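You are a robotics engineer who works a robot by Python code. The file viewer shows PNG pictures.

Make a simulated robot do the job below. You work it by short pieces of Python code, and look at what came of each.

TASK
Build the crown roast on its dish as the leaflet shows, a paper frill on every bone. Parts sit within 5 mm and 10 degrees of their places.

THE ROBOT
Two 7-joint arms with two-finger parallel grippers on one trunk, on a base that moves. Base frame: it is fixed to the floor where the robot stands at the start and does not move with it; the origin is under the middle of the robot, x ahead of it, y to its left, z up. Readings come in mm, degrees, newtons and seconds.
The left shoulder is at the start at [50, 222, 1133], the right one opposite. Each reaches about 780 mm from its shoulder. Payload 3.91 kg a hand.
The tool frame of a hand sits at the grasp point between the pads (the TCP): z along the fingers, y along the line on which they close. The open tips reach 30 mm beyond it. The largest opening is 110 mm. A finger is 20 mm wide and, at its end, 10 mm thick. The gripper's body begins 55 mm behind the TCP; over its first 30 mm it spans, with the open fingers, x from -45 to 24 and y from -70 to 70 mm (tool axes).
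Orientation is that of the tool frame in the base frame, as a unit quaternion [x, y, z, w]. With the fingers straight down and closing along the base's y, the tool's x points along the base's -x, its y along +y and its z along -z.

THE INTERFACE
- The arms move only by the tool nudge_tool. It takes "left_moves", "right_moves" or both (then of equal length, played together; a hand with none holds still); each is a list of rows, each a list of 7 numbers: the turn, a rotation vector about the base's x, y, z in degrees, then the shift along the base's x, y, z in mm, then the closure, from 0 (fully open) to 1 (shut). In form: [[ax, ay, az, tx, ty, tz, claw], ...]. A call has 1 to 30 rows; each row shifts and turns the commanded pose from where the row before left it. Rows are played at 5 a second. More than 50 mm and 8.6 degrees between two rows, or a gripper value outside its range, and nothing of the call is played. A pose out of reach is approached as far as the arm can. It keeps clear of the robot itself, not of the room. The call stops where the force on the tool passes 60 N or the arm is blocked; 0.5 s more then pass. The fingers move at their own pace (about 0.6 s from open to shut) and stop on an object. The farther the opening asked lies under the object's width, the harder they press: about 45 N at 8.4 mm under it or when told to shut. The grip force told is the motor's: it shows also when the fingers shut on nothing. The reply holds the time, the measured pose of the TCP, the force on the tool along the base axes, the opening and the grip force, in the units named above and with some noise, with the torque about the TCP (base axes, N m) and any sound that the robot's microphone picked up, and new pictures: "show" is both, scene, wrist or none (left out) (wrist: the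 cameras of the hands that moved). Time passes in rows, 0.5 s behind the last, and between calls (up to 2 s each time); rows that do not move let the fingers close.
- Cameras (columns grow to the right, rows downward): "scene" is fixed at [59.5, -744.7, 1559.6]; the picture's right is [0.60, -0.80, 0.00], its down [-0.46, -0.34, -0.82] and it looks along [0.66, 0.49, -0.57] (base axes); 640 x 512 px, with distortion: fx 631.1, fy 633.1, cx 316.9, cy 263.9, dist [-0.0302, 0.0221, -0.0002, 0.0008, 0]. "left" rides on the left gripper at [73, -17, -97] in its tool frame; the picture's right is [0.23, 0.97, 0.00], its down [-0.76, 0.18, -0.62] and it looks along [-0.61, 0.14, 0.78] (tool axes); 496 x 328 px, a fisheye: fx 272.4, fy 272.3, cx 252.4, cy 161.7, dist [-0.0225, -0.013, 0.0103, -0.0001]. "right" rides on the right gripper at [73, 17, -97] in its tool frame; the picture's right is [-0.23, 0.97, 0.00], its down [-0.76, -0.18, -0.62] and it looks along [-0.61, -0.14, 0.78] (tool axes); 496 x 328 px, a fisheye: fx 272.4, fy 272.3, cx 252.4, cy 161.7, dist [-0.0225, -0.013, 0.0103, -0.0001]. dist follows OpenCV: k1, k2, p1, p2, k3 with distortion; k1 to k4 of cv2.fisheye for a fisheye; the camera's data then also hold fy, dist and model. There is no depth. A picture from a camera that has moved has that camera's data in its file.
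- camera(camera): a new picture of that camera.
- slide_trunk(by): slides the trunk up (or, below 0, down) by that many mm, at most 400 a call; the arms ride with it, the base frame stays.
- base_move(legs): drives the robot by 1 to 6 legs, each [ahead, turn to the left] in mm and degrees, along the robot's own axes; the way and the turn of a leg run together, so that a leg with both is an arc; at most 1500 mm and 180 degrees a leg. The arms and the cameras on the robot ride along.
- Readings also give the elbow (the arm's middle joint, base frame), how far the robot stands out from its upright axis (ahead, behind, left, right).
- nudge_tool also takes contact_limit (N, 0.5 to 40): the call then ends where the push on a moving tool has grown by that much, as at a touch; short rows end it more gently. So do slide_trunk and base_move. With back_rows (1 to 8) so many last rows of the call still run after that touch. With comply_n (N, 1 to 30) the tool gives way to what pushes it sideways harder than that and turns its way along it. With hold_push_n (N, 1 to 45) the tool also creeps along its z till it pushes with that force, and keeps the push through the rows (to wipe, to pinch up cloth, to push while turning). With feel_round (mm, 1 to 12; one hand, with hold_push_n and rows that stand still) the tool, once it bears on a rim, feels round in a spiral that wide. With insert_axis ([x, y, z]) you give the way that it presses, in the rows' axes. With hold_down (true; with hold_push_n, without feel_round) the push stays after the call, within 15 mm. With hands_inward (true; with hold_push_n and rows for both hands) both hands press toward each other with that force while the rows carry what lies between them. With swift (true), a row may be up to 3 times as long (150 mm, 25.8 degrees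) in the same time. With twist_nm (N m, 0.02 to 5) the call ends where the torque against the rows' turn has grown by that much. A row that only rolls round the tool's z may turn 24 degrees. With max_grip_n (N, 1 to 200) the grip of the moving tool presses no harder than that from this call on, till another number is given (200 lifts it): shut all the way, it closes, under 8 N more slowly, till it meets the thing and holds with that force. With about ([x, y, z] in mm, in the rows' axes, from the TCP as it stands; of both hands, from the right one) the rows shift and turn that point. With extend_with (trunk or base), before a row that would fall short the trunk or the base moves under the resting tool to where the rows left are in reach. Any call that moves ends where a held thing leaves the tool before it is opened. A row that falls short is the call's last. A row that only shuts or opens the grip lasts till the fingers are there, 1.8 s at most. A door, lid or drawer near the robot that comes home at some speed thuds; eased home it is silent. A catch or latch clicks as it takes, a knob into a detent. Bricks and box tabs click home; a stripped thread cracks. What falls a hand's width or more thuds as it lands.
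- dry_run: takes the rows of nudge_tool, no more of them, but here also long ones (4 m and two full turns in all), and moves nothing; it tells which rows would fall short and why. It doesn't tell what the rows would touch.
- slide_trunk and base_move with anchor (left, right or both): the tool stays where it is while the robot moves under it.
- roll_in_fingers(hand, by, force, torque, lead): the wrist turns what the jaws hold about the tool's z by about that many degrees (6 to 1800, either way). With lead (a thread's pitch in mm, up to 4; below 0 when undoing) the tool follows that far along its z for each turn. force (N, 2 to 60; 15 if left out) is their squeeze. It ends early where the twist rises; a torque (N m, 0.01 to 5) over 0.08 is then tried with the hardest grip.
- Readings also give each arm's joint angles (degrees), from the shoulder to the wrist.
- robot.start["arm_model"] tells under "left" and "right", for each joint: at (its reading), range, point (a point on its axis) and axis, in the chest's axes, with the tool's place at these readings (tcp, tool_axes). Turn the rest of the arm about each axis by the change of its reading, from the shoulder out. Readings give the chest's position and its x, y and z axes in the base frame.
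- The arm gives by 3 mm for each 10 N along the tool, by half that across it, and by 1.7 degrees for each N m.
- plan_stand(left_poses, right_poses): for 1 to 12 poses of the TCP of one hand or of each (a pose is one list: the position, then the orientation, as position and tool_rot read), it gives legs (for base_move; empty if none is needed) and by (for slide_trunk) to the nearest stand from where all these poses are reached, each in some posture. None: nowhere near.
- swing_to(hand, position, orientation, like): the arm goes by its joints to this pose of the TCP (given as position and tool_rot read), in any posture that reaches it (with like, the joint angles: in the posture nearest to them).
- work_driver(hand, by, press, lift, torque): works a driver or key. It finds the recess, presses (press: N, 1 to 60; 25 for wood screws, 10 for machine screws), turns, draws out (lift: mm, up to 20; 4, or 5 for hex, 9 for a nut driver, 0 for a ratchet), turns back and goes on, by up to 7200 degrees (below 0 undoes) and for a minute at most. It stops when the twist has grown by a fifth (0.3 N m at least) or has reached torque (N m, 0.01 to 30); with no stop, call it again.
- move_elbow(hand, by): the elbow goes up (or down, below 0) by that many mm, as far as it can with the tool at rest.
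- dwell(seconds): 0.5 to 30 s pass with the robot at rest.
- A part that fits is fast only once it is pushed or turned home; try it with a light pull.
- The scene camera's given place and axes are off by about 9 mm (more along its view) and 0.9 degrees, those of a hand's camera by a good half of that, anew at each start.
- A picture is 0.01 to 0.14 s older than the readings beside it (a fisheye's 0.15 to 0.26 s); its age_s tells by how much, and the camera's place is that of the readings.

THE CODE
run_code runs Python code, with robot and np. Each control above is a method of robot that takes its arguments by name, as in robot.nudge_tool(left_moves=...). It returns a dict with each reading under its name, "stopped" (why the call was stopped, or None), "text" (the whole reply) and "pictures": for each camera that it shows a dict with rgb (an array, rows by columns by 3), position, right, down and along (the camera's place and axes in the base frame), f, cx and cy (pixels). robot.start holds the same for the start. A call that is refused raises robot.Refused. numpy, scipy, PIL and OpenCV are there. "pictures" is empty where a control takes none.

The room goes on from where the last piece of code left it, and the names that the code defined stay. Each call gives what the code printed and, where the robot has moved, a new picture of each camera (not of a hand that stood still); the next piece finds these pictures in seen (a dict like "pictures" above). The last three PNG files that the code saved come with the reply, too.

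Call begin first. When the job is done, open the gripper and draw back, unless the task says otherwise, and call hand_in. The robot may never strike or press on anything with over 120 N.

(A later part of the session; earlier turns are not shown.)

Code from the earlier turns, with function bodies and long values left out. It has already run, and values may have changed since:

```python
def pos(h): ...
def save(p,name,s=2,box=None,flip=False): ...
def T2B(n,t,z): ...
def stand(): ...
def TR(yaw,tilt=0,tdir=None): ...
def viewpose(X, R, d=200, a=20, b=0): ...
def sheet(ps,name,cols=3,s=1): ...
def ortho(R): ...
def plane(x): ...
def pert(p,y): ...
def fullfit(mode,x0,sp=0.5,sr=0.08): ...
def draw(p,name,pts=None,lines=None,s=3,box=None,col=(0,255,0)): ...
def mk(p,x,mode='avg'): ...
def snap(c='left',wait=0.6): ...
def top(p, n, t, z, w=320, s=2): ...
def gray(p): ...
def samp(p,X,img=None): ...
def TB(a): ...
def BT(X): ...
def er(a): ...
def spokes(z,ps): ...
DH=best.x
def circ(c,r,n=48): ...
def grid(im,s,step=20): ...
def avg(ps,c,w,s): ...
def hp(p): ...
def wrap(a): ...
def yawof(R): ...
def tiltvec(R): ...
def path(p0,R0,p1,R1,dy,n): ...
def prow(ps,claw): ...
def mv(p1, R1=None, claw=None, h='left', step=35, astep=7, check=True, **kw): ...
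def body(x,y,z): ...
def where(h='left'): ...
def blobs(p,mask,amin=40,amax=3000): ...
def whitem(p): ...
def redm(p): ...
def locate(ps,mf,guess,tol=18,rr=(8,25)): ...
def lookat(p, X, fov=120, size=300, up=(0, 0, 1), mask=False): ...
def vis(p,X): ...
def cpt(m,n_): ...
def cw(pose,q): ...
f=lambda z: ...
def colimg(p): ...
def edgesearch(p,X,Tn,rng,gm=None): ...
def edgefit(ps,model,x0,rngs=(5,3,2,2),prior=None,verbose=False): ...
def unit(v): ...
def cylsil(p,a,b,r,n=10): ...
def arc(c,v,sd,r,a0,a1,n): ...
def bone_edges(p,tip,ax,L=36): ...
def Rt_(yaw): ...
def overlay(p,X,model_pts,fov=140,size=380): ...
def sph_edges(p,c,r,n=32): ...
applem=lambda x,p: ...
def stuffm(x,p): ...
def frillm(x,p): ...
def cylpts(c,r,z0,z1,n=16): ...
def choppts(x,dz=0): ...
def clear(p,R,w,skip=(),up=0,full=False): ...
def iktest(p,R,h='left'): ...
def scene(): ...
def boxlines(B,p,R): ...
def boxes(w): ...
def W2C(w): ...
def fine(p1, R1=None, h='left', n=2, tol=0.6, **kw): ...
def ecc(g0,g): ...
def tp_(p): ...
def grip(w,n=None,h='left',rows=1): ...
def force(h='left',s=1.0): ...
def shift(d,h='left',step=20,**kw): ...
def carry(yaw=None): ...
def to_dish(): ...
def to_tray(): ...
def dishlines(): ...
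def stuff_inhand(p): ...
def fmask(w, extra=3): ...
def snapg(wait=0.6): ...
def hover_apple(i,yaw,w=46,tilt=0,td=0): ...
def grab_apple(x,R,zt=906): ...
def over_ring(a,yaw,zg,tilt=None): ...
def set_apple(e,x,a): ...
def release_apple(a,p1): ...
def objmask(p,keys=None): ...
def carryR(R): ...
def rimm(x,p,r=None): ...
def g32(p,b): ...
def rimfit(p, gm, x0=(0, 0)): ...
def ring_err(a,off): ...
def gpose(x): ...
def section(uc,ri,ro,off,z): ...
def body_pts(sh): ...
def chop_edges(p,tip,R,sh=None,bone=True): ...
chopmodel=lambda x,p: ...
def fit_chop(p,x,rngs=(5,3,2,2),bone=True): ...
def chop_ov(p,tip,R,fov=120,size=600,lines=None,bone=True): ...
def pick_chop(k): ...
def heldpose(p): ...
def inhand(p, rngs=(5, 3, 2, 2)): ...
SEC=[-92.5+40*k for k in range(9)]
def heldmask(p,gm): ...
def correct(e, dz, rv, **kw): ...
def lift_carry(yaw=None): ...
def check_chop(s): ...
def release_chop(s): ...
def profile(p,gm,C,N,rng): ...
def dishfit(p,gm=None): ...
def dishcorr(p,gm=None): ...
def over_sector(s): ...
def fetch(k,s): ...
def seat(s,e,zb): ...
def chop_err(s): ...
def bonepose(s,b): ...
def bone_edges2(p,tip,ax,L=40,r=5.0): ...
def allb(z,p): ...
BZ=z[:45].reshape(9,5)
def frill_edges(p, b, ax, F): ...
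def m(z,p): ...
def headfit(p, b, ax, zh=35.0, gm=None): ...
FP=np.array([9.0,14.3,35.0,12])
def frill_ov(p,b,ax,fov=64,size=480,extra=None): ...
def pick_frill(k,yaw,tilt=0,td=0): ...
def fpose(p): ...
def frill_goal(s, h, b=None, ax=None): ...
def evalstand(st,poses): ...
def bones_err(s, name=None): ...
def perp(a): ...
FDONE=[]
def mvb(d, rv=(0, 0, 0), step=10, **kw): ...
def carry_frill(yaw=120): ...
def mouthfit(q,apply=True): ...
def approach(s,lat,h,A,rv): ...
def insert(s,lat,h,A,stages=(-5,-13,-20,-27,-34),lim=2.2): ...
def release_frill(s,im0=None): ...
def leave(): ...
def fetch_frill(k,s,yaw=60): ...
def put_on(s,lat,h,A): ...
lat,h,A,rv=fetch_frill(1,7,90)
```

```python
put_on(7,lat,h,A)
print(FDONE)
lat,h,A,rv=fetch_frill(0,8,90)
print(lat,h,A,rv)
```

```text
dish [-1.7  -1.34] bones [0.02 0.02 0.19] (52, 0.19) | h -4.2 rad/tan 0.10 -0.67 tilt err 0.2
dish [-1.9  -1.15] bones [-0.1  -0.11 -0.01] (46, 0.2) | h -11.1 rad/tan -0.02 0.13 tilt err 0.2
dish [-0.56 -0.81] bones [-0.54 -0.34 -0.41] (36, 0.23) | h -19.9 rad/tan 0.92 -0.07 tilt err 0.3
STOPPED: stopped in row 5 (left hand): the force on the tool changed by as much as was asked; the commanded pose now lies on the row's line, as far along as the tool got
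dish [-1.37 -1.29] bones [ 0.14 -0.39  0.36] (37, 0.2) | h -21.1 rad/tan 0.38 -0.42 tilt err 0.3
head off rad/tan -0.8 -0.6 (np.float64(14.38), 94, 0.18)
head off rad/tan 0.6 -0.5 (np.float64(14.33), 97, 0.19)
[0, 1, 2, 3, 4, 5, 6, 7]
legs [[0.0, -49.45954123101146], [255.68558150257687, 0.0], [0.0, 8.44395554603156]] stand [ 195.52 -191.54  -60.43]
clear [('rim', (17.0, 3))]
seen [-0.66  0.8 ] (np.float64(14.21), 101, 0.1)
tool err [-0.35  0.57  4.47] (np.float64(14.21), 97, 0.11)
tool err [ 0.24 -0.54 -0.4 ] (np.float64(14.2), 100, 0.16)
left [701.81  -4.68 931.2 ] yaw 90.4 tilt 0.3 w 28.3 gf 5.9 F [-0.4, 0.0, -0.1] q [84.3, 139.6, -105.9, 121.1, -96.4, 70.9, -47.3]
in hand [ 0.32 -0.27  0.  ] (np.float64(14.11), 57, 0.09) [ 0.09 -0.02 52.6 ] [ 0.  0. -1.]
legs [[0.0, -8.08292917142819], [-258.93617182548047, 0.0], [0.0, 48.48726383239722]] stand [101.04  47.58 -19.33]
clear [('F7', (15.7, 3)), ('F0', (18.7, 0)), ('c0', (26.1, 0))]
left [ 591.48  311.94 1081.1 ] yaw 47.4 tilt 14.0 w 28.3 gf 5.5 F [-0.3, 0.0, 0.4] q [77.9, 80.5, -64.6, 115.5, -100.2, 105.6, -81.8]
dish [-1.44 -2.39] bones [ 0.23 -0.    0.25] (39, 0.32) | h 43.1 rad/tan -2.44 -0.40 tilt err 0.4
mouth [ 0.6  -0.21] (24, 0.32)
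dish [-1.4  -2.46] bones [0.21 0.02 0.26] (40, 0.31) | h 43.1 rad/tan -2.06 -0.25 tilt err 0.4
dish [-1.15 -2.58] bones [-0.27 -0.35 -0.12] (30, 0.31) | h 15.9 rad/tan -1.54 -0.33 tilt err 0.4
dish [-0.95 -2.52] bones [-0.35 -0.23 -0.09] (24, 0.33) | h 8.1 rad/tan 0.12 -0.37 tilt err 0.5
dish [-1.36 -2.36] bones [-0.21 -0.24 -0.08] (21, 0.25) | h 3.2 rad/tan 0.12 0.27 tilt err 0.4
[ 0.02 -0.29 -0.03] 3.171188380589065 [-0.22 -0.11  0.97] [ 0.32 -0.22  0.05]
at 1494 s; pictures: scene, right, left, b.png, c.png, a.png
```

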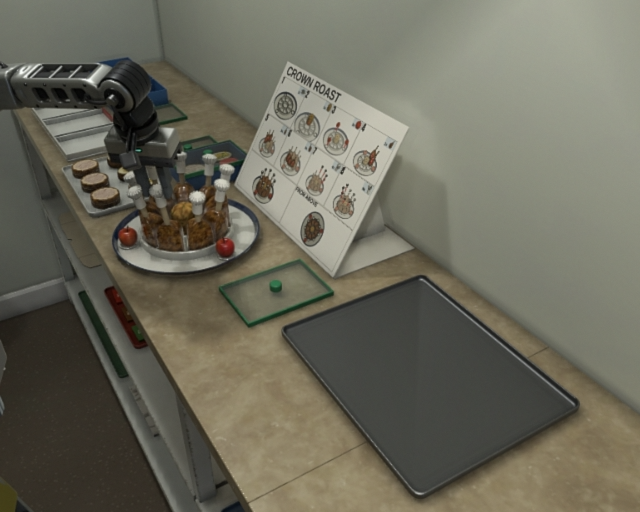

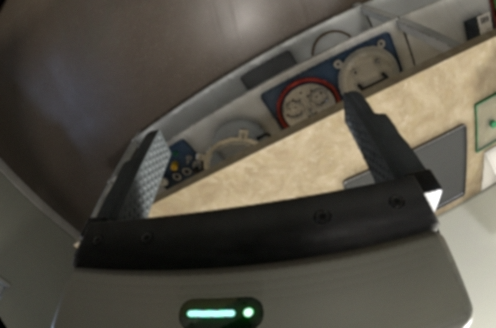

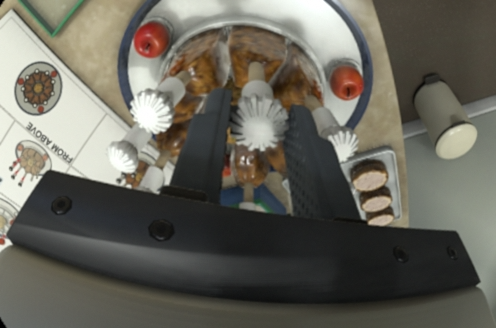

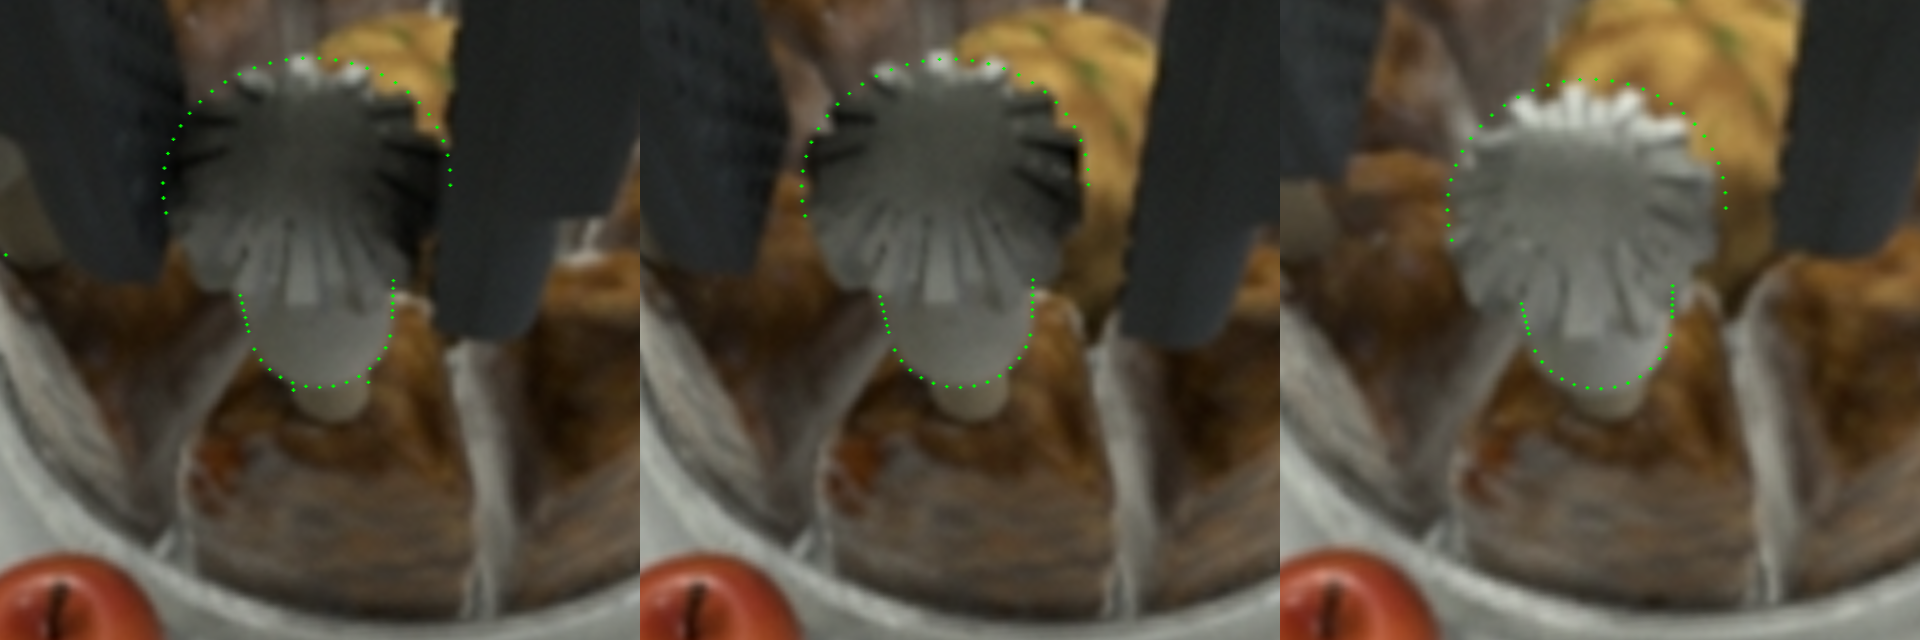

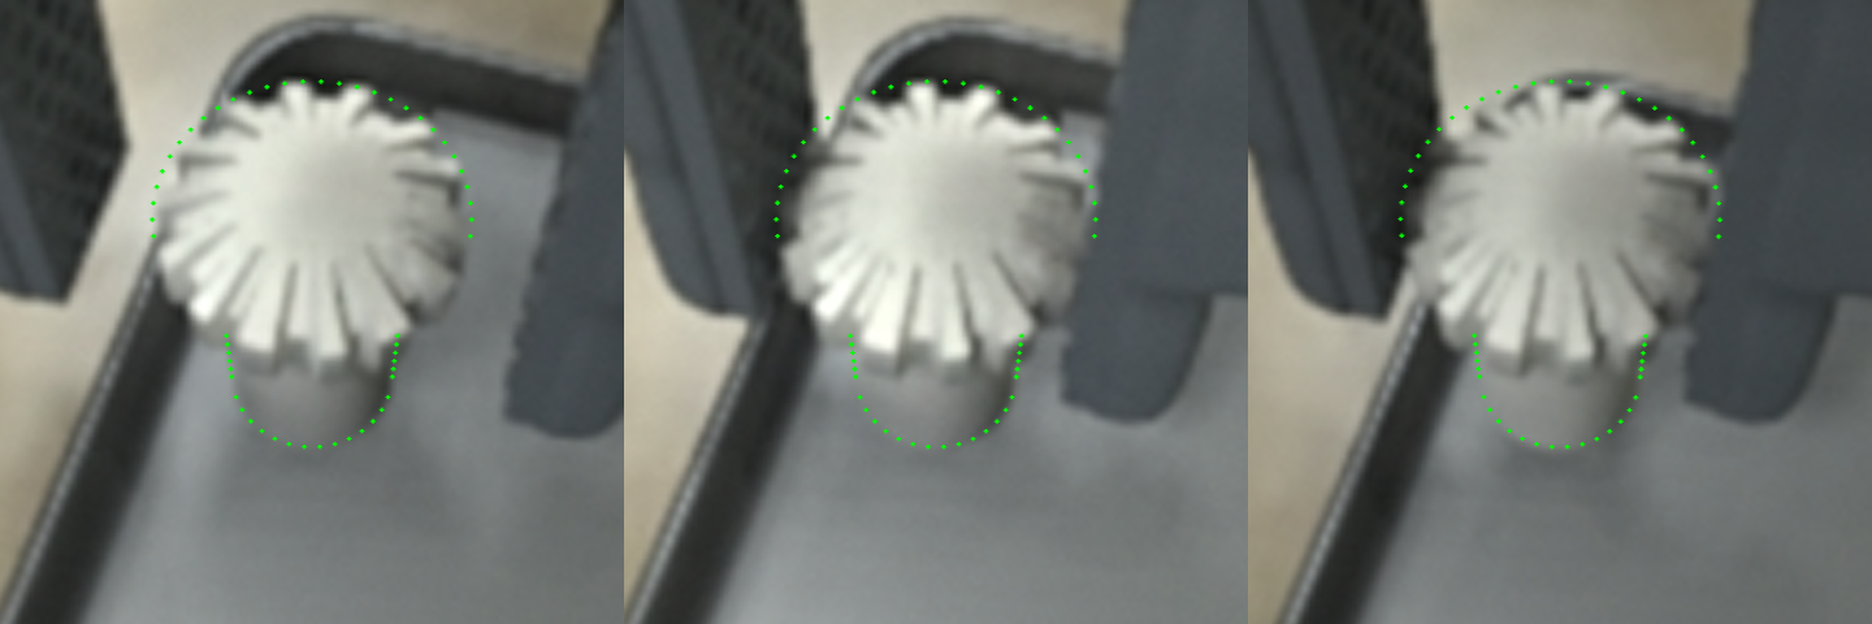

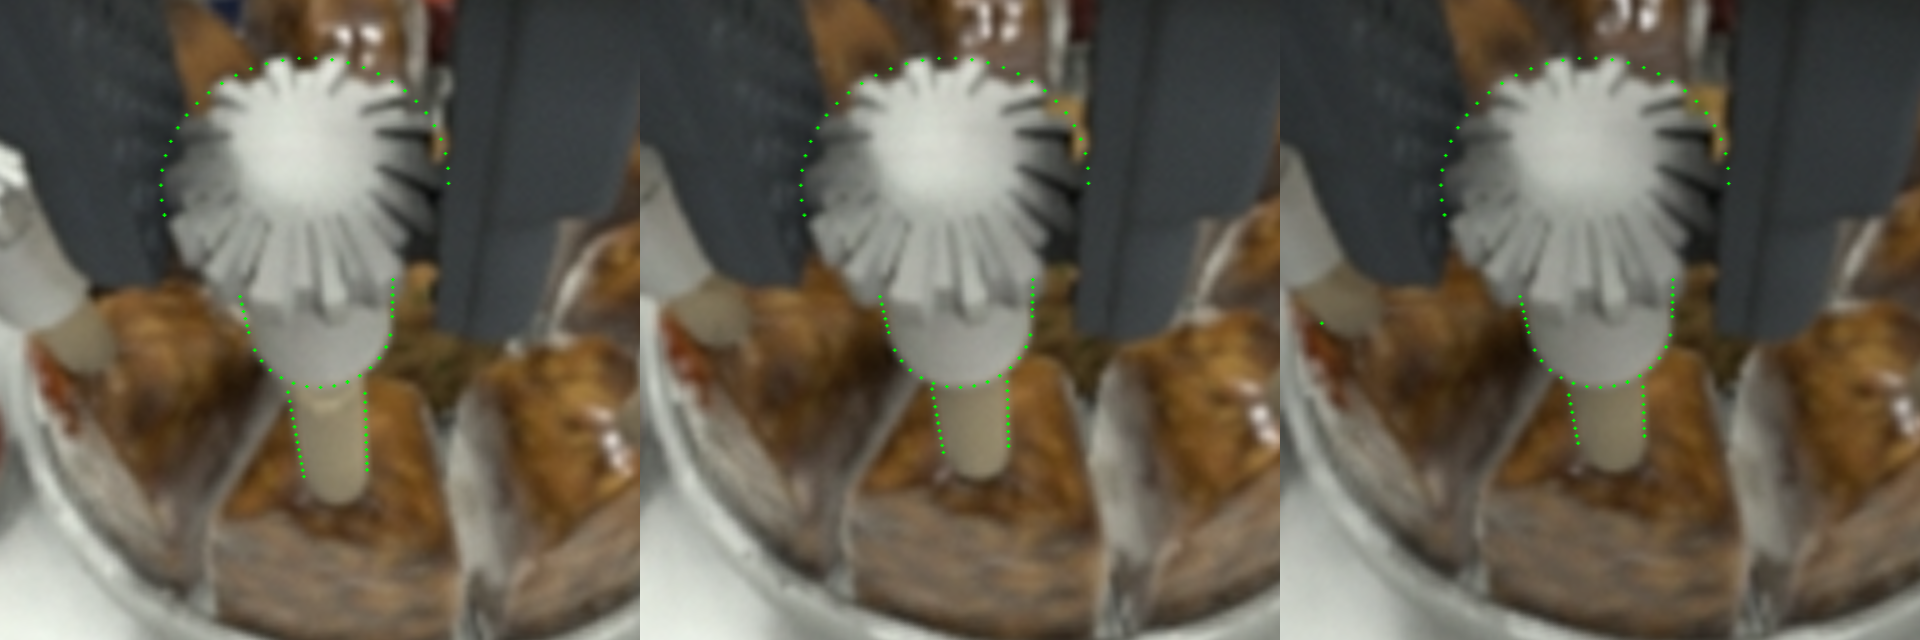

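```python
put_on(8,lat,h,A)
print(FDONE)
where()
```

```text
dish [-1.84 -1.42] bones [ 0.02 -0.39 -0.08] (15, 0.34) | h -5.0 rad/tan 0.83 -0.57 tilt err 0.4
dish [-2.16 -2.12] bones [-0.14 -0.04 -0.03] (10, 0.18) | h -11.0 rad/tan -0.36 0.14 tilt err 0.4
dish [-1.26 -1.81] bones [-0.09 -0.13 -0.06] (3, 0.25) | h -20.5 rad/tan -0.23 0.30 tilt err 0.4
STOPPED: stopped in row 5 (left hand): the force on the tool changed by as much as was asked; the commanded pose now lies on the row's line, as far along as the tool got
dish [-0.65 -2.07] bones [-0.08 -0.17 -0.07] (4, 0.41) | h -21.8 rad/tan 0.33 0.33 tilt err 0.4
head off rad/tan -0.0 0.0 (np.float64(14.29), 104, 0.17)
head off rad/tan -0.5 0.2 (np.float64(14.31), 120, 0.06)
[0, 1, 2, 3, 4, 5, 6, 7, 8]
left [ 591.07  310.5  1070.5 ] yaw 47.5 tilt 13.8 w 38.5 gf 0.2 F [0.5, 0.1, 0.7] q [75.2, 80.7, -63.9, 115.8, -101.0, 103.9, -81.5]
at 1508 s; pictures: scene, left, b.png
```

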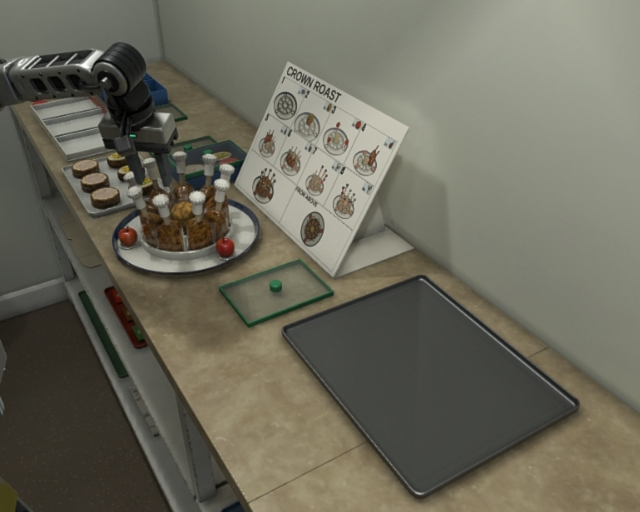

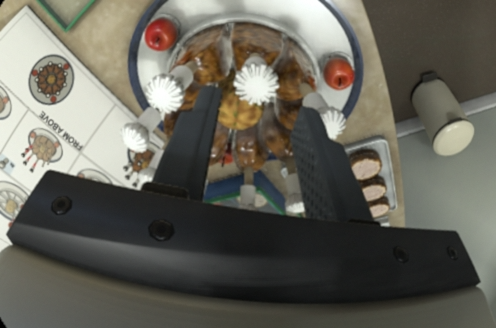

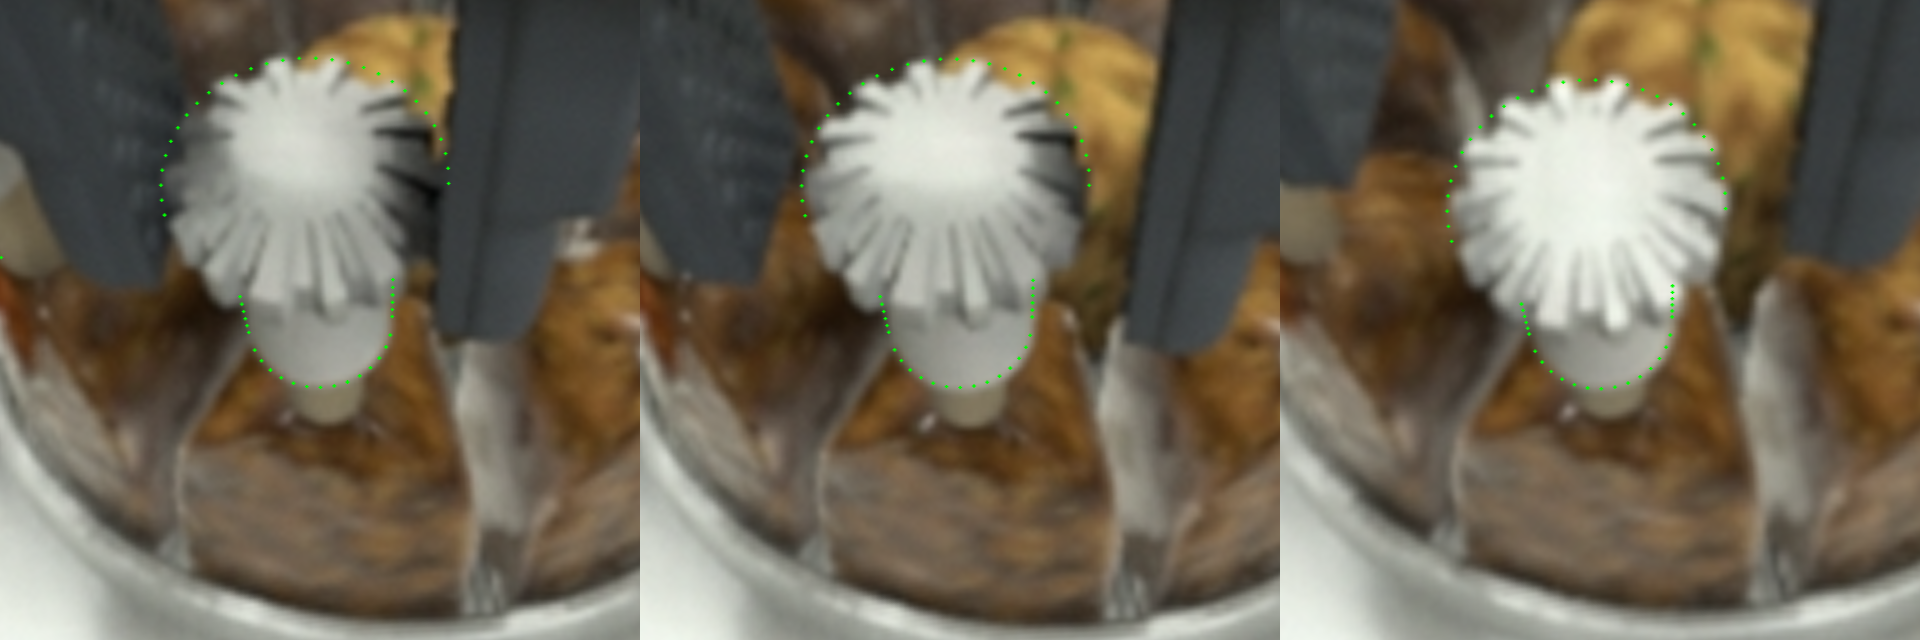

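```python
q=pos('left');q[2]=1120;mv(q);mv(q,claw=0)
X=np.array([DH[0],DH[1],950.])
V=[]
for yaw in (50,0):
    R=TR(yaw,0,0)
    p1=viewpose(X,R,d=290,a=12)
    print(p1, clear(p1,R,110,[],full=True))
    mv(p1,R)
    p=snapg();V.append(p);where()
    print(dishfit(p,p['gm']))
sheet([lookat(p,T2B(*X),400,900,up=TB([1,0,0.2]))[0] for p in V],'a.png',2)
```

```text
[ 683.5   393.64 1135.52] []
left [ 495.61  611.43 1134.5 ] yaw 49.8 tilt 0.4 w 109.8 gf 0.1 F [-0.5, 0.8, -0.4] q [63.4, 114.6, -55.4, 78.9, -81.2, 102.1, -142.4]
(array([-2.83,  2.69,  0.  ]), 0.16, (36, 2, 13), 0.28)
[ 676.65  382.21 1135.52] []
left [ 492.78  602.93 1135.3 ] yaw -0.2 tilt 0.2 w 109.8 gf 0.1 F [-0.5, -0.9, -0.1] q [35.9, 125.9, -52.9, 82.0, -60.2, 84.5, 163.7]
(array([-3.59,  2.27,  0.  ]), 0.01, (73, 4, 28), 0.38)
at 1524 s; pictures: scene, left, a.png
```

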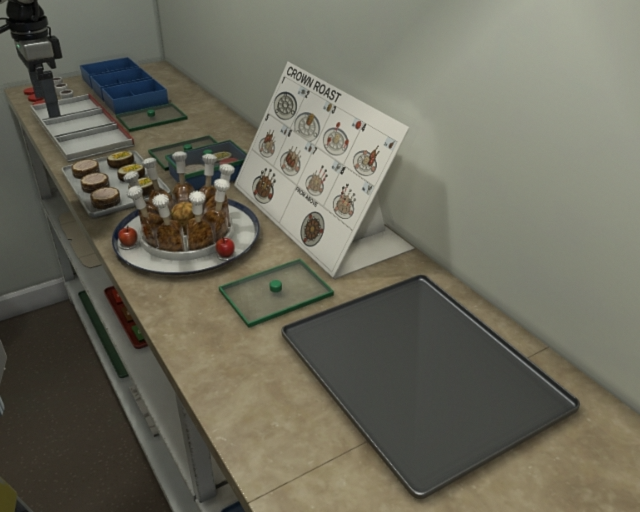

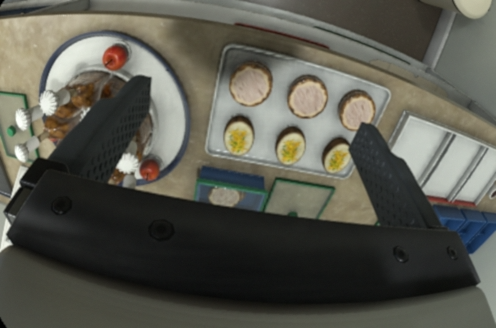

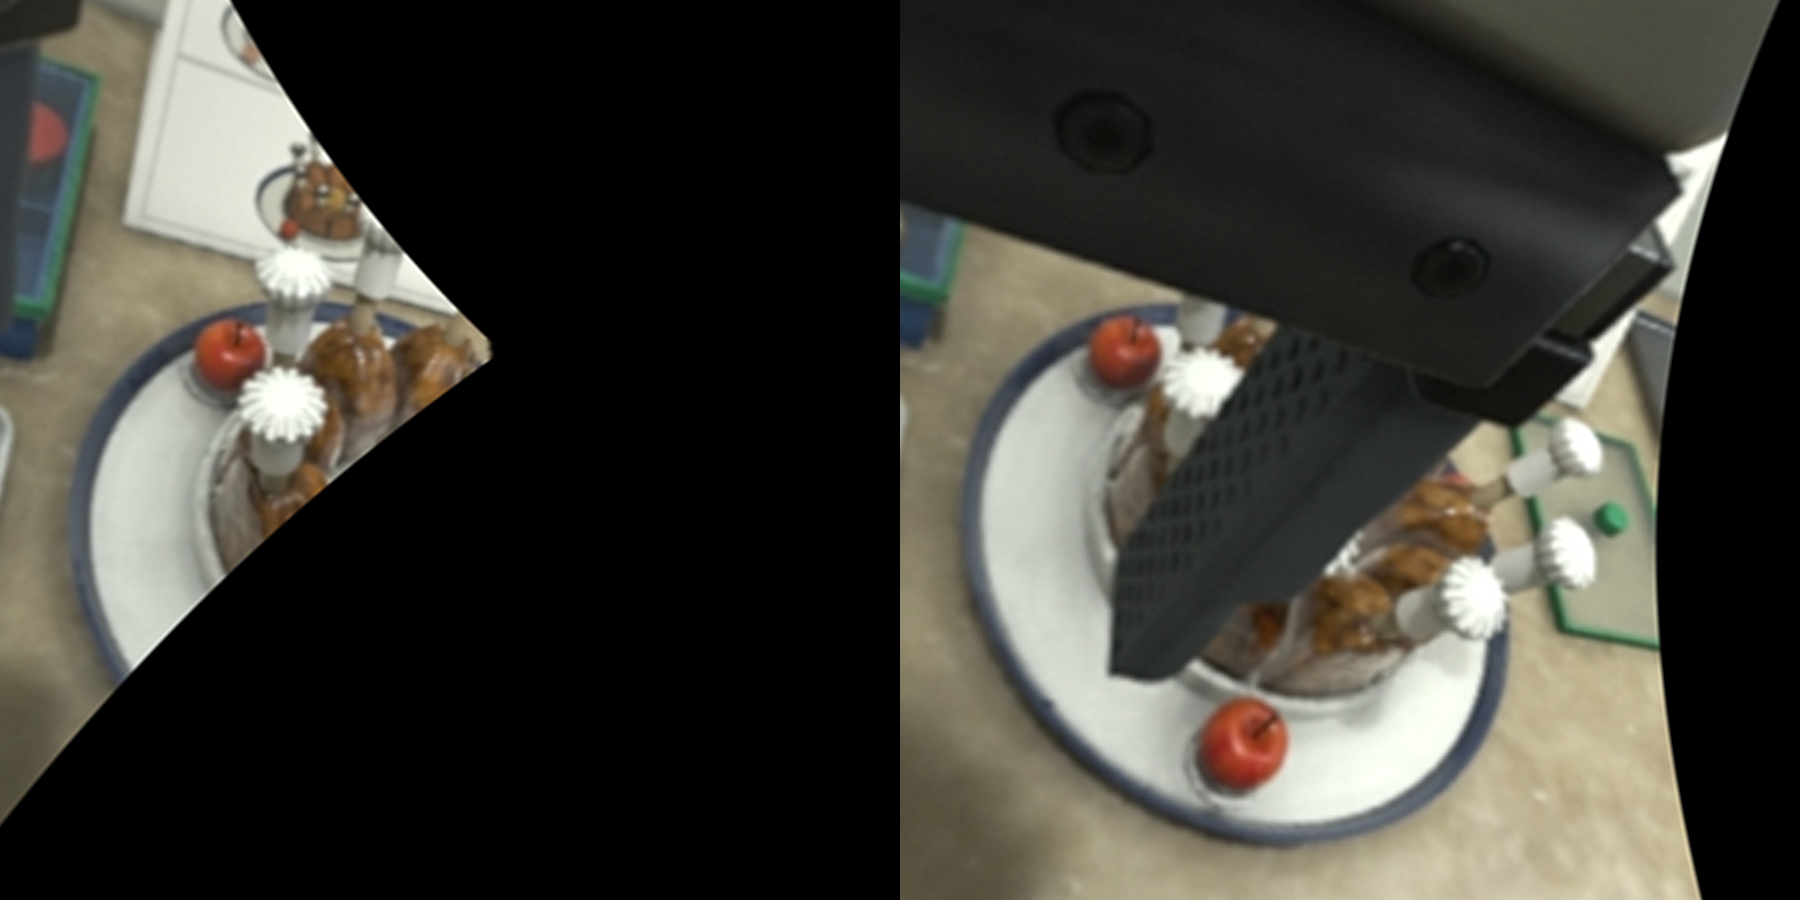

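```python
X=T2B(DH[0],DH[1],950.)
print(X, pos('left'), stand())
V=[]
for yaw in (0,50):
    R=TR(yaw,0,0)
    p1=viewpose(X,R,d=320,a=14)
    print(p1,BT(p1) if True else '', clear(p1,R,110,[],full=True))
    assert p1[2]>1130 and np.linalg.norm(p1[:2]-X[:2])<40
    mv(p1,R)
    p=snapg();V.append(p);where()
    print(dishfit(p,p['gm']))
sheet([lookat(p,X,400,900,up=TB([1,0,0.2]))[0] for p in V],'a.png',2)
```

```text
[765.48 127.56 950.  ] [ 677.2  384.4 1135.3] [100.32  48.59 -19.31]
[ 757.43  118.14 1162.24] [ 663.72  383.59 1162.24] []
Traceback (most recent call last):
  File "code98", line 9, in <module>
    mv(p1,R)
    ~~^^^^^^
  File "code23", line 29, in mv
    raise RuntimeError('no way: '+msg)
RuntimeError: no way: [0] left hand would fall short: row 8 (row 8: joint 2, 7 at its end (1 is at the shoulder); short by 35.0 mm and 0.0 degrees; another posture of the arm reaches the last pose; with extend_with the robot looks for a place from which the rows are in reach)
at 1524 s; pictures: scene
```

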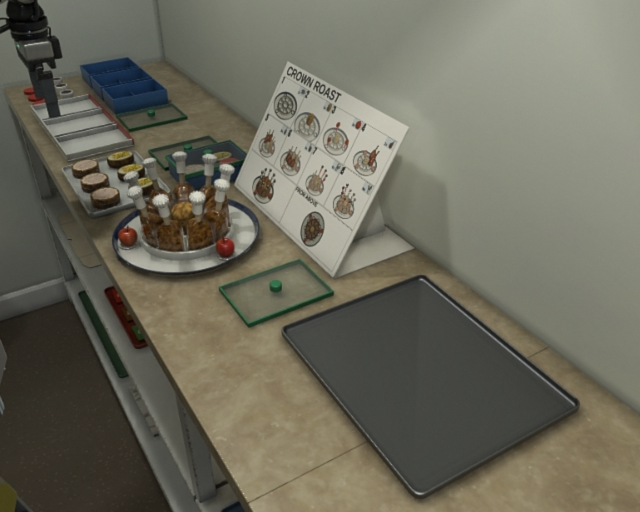

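```python
V=[]
for yaw in (50,110):
    R=TR(yaw,0,0)
    p1=viewpose(X,R,d=320,a=14)
    assert p1[2]>1130 and np.linalg.norm(p1[:2]-X[:2])<40
    try: mv(p1,R)
    except RuntimeError as e: print(e);continue
    p=snapg();V.append(p);where()
    print(dishfit(p,p['gm']))
sheet([lookat(p,X,400,900,up=TB([1,0,0.2]))[0] for p in V],'a.png',2)
```

```text
left [ 674.93  382.52 1160.2 ] yaw 50.3 tilt 0.1 w 109.8 gf 0.1 F [-0.1, 0.1, -0.4] q [-30.2, 120.6, 26.8, 72.0, -63.1, 91.7, -113.2]
(array([ 0.59, -0.35,  0.  ]), -1.76, (55, 29, 13), 0.57)
left [ 679.44  394.67 1163.7 ] yaw 110.0 tilt 0.2 w 109.8 gf 0.1 F [-0.9, -0.1, -1.2] q [-28.7, 123.2, 20.5, 69.1, -58.9, 89.2, -57.4]
(array([-0.84,  0.66,  0.  ]), -0.13, (57, 27, 9), 0.71)
at 1538 s; pictures: scene, left, a.png
```

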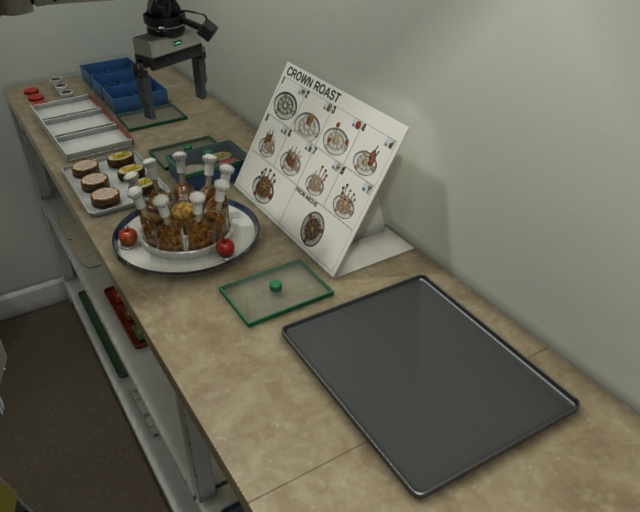

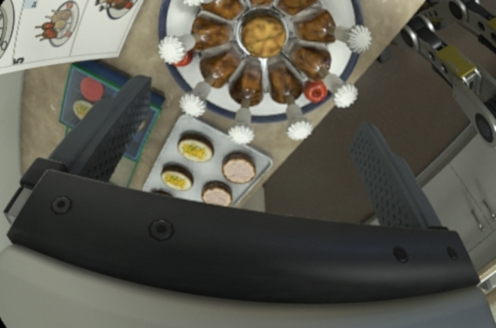

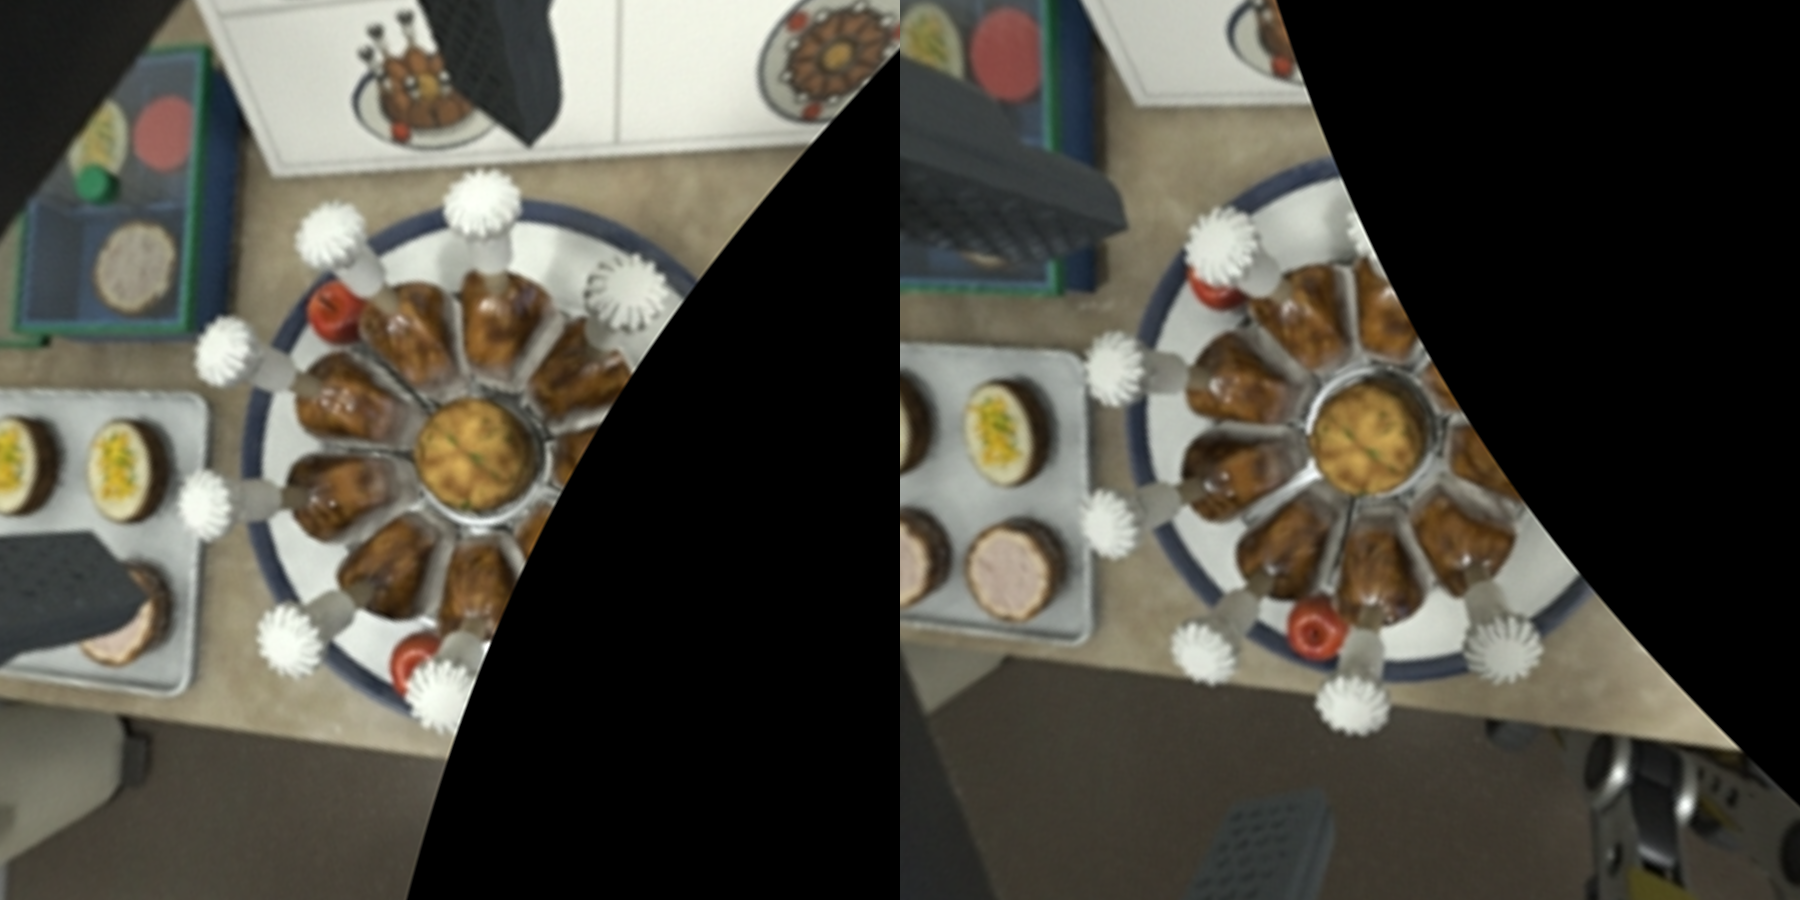

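```python
V2=[]
for yaw in (55,30):
    R=TR(yaw,0,0)
    p1=viewpose(X,R,d=350,a=28)
    b=BT(p1);cam=BT(p1+R.apply([73,-17,-97]));print(b,cam)
    assert p1[2]>1130 and b[0]<700 and cam[0]<720
    try: mv(p1,R)
    except RuntimeError as e: print(e);continue
    p=snapg();V2.append(p);where()
    print(dishfit(p,p['gm']))
ims=[]
for p in V2:
    q=dishcorr(p)[0];pts=[]
    for s in range(9):
        tip,A=bonepose(s,BZ[s]);b=tip-22*A
        pts.append(frill_edges(q,b,A,FP)[0])
        try:
            hd=headfit(q,b,A);v=hd[0]-b;print(s,'head off rad/tan %.1f %.1f'%(v@TB(er(SEC[s])),v@TB(er(SEC[s]+90))),hd[1:])
        except Exception as e: print(s,'no fit')
    ims.append(overlay(q,X,np.vstack(pts),380,900))
sheet(ims,'a.png',2)
```

```text
[ 627.6   312.77 1160.79] [ 599.65  243.23 1257.79]
left [ 627.6   313.91 1158.5 ] yaw 55.0 tilt 0.5 w 109.8 gf 0.1 F [-0.7, 0.8, 0.3] q [-23.2, 118.9, 27.3, 92.0, -64.0, 90.0, -91.1]
(array([-1.28, -1.96,  0.  ]), -0.01, (77, 5, 34), 0.8)
[ 596.5   337.5  1160.79] [ 541.78  286.28 1257.79]
left [ 596.04  336.44 1161.3 ] yaw 30.0 tilt 0.5 w 109.8 gf 0.2 F [0.1, 0.5, 0.7] q [-14.6, 110.2, 26.1, 98.0, -69.0, 97.4, -114.3]
(array([-2.14, -2.75,  0.  ]), 1.68, (77, 13, 35), 0.68)
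0 head off rad/tan -1.6 -0.7 (np.float64(14.64), 120, 0.16)
1 head off rad/tan -2.0 1.6 (np.float64(14.74), 93, 0.25)
2 head off rad/tan -0.3 2.4 (np.float64(14.21), 120, 0.19)
3 head off rad/tan 2.2 2.2 (np.float64(14.59), 119, 0.3)
4 head off rad/tan 3.7 -0.1 (np.float64(14.58), 107, 0.39)
5 head off rad/tan 2.7 -1.6 (np.float64(13.98), 120, 0.22)
6 head off rad/tan 0.8 -2.6 (np.float64(14.41), 120, 0.15)
7 head off rad/tan -0.1 -2.5 (np.float64(14.55), 94, 0.08)
8 head off rad/tan -2.0 -0.8 (np.float64(14.53), 90, 0.14)
0 head off rad/tan -0.6 0.0 (np.float64(14.53), 76, 0.1)
1 head off rad/tan -0.7 1.0 (np.float64(14.56), 120, 0.15)
2 head off rad/tan 1.4 1.5 (np.float64(14.58), 120, 0.24)
3 head off rad/tan -0.8 1.4 (np.float64(12.59), 100, 0.7)
4 head off rad/tan 2.2 -1.4 (np.float64(14.68), 120, 0.28)
5 head off rad/tan 0.5 -1.9 (np.float64(14.05), 120, 0.25)
6 head off rad/tan -0.2 -1.6 (np.float64(14.37), 120, 0.12)
7 head off rad/tan -0.9 -1.2 (np.float64(14.47), 101, 0.14)
8 head off rad/tan -1.7 0.2 (np.float64(14.42), 113, 0.08)
at 1543 s; pictures: scene, left, a.png
```

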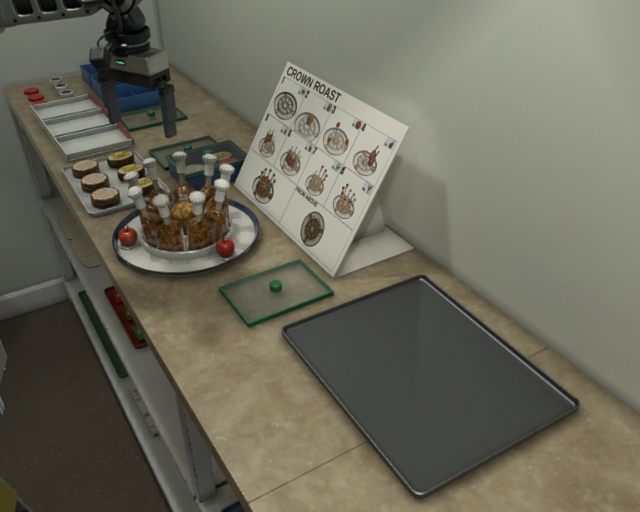

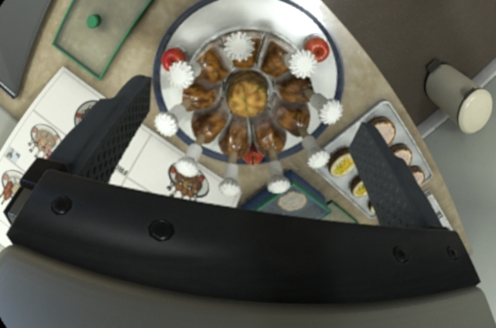

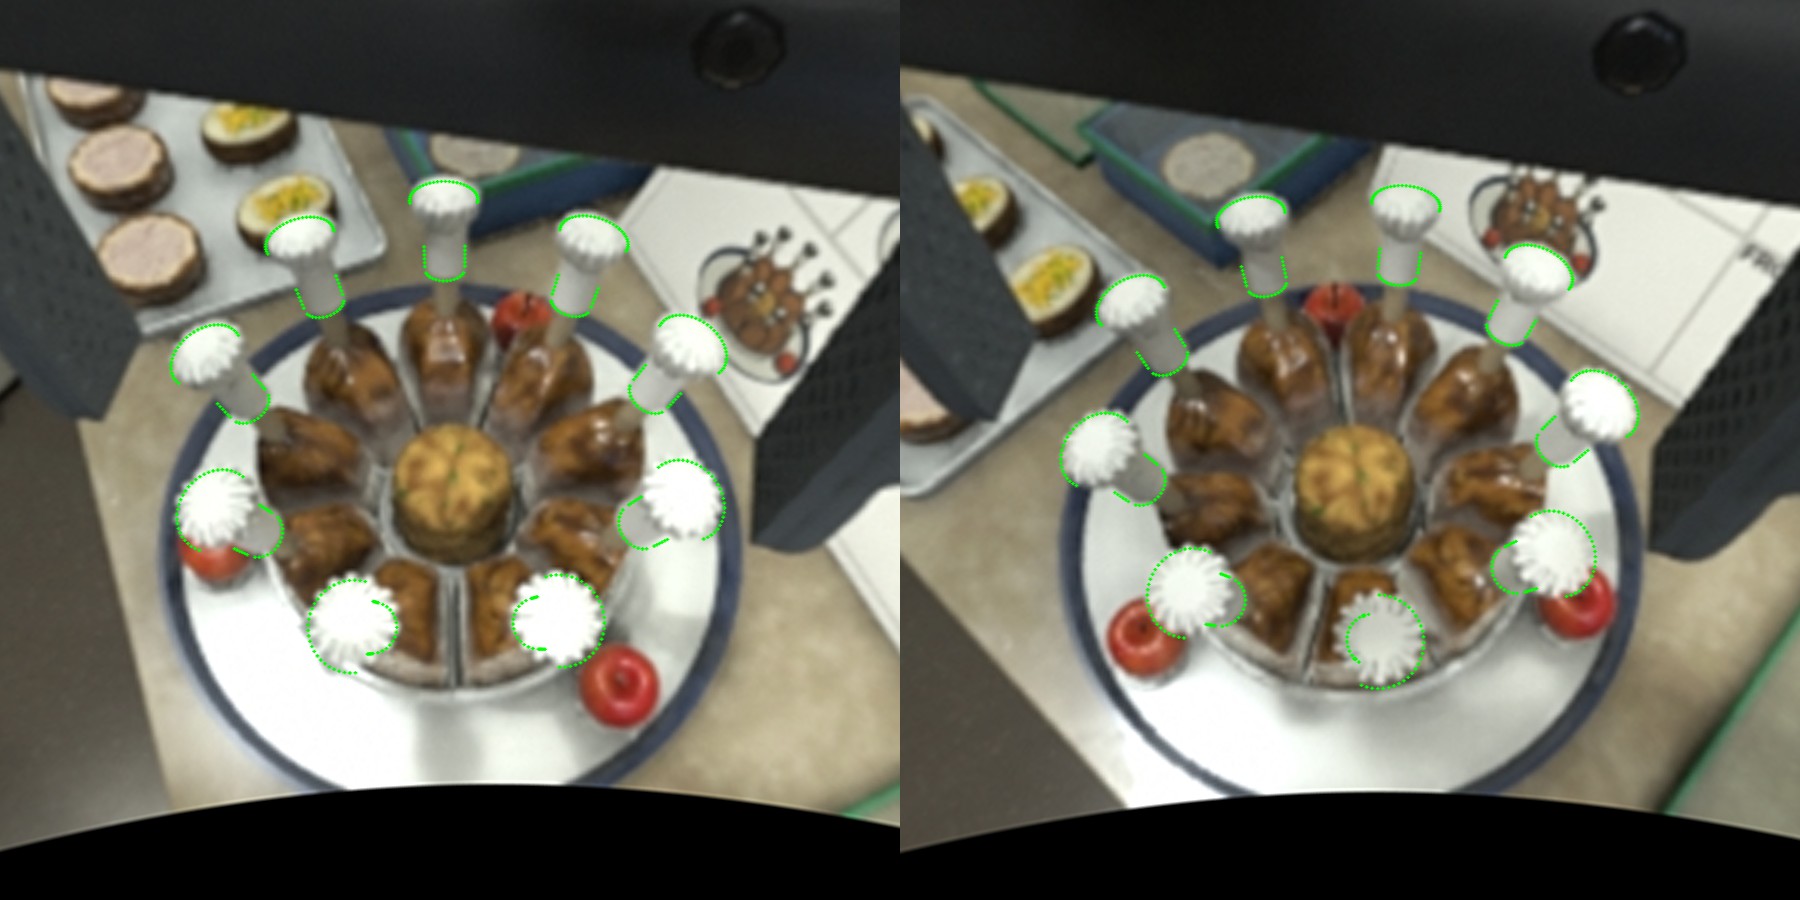

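```python
mv(body(400,330,1160),TR(stand()[2]+110),claw=0)
where()
r=robot.dwell(seconds=3)
print(r['text'][:900])
p=robot.camera(camera='scene')['pictures']['scene']
save(p,'a.png',5,(90,130,290,290))
p0=robot.start['pictures']['scene']
sheet([p0,p],'b.png',2,1.5)
```

```text
left [ 587.88  227.87 1161.1 ] yaw 90.8 tilt 0.3 w 109.8 gf 0.0 F [-0.6, -0.5, -1.4] q [-22.1, 129.0, 27.4, 103.0, -54.9, 82.6, -42.4]
time_s: 1548.4
left_position: [630.6, 0.3, 1161.3]
left_tool_rot: [-0.57, 0.822, 0.002, 0.0]
left_force: [0.1, -0.5, 0.0]
left_mean force: [0.02, 0.05, 0.05]
left_torque: [-0.01, 0.02, -0.01]
left_gripper_width: 109.8
left_grasp_force: 0.0
left_joint angles: [-22.0, 128.9, 27.4, 103.0, -55.0, 82.6, -42.6]
left_elbow: [508.9, 258.5, 1382.0]
right_position: [127.3, -394.7, 1228.4]
right_tool_rot: [0.346, 0.938, 0.0, 0.0]
right_force: [-0.8, -0.5, -0.8]
right_mean force: [-0.05, 0.03, 0.05]
right_torque: [-0.02, 0.01, 0.0]
right_gripper_width: 110.2
right_grasp_force: 0.1
right_joint angles: [2.4, 118.2, 31.9, 121.9, -47.5, 100.1, -136.4]
right_elbow: [-155.9, -395.5, 1353.7]
trunk travel left (down, up): [-447.0, 35.0]
robot x, y, heading: [110.5, 11.2, -40.5]
stands out: [471.0, 293.0, 522.0, 553.0]
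chest position: [111.9, 9.4, 1204.7]
chest axes: [[0.7608, -0.649, 0.0], [0.649, 0.7608, 0
at 1548 s; pictures: scene, left, a.png, b.png
```

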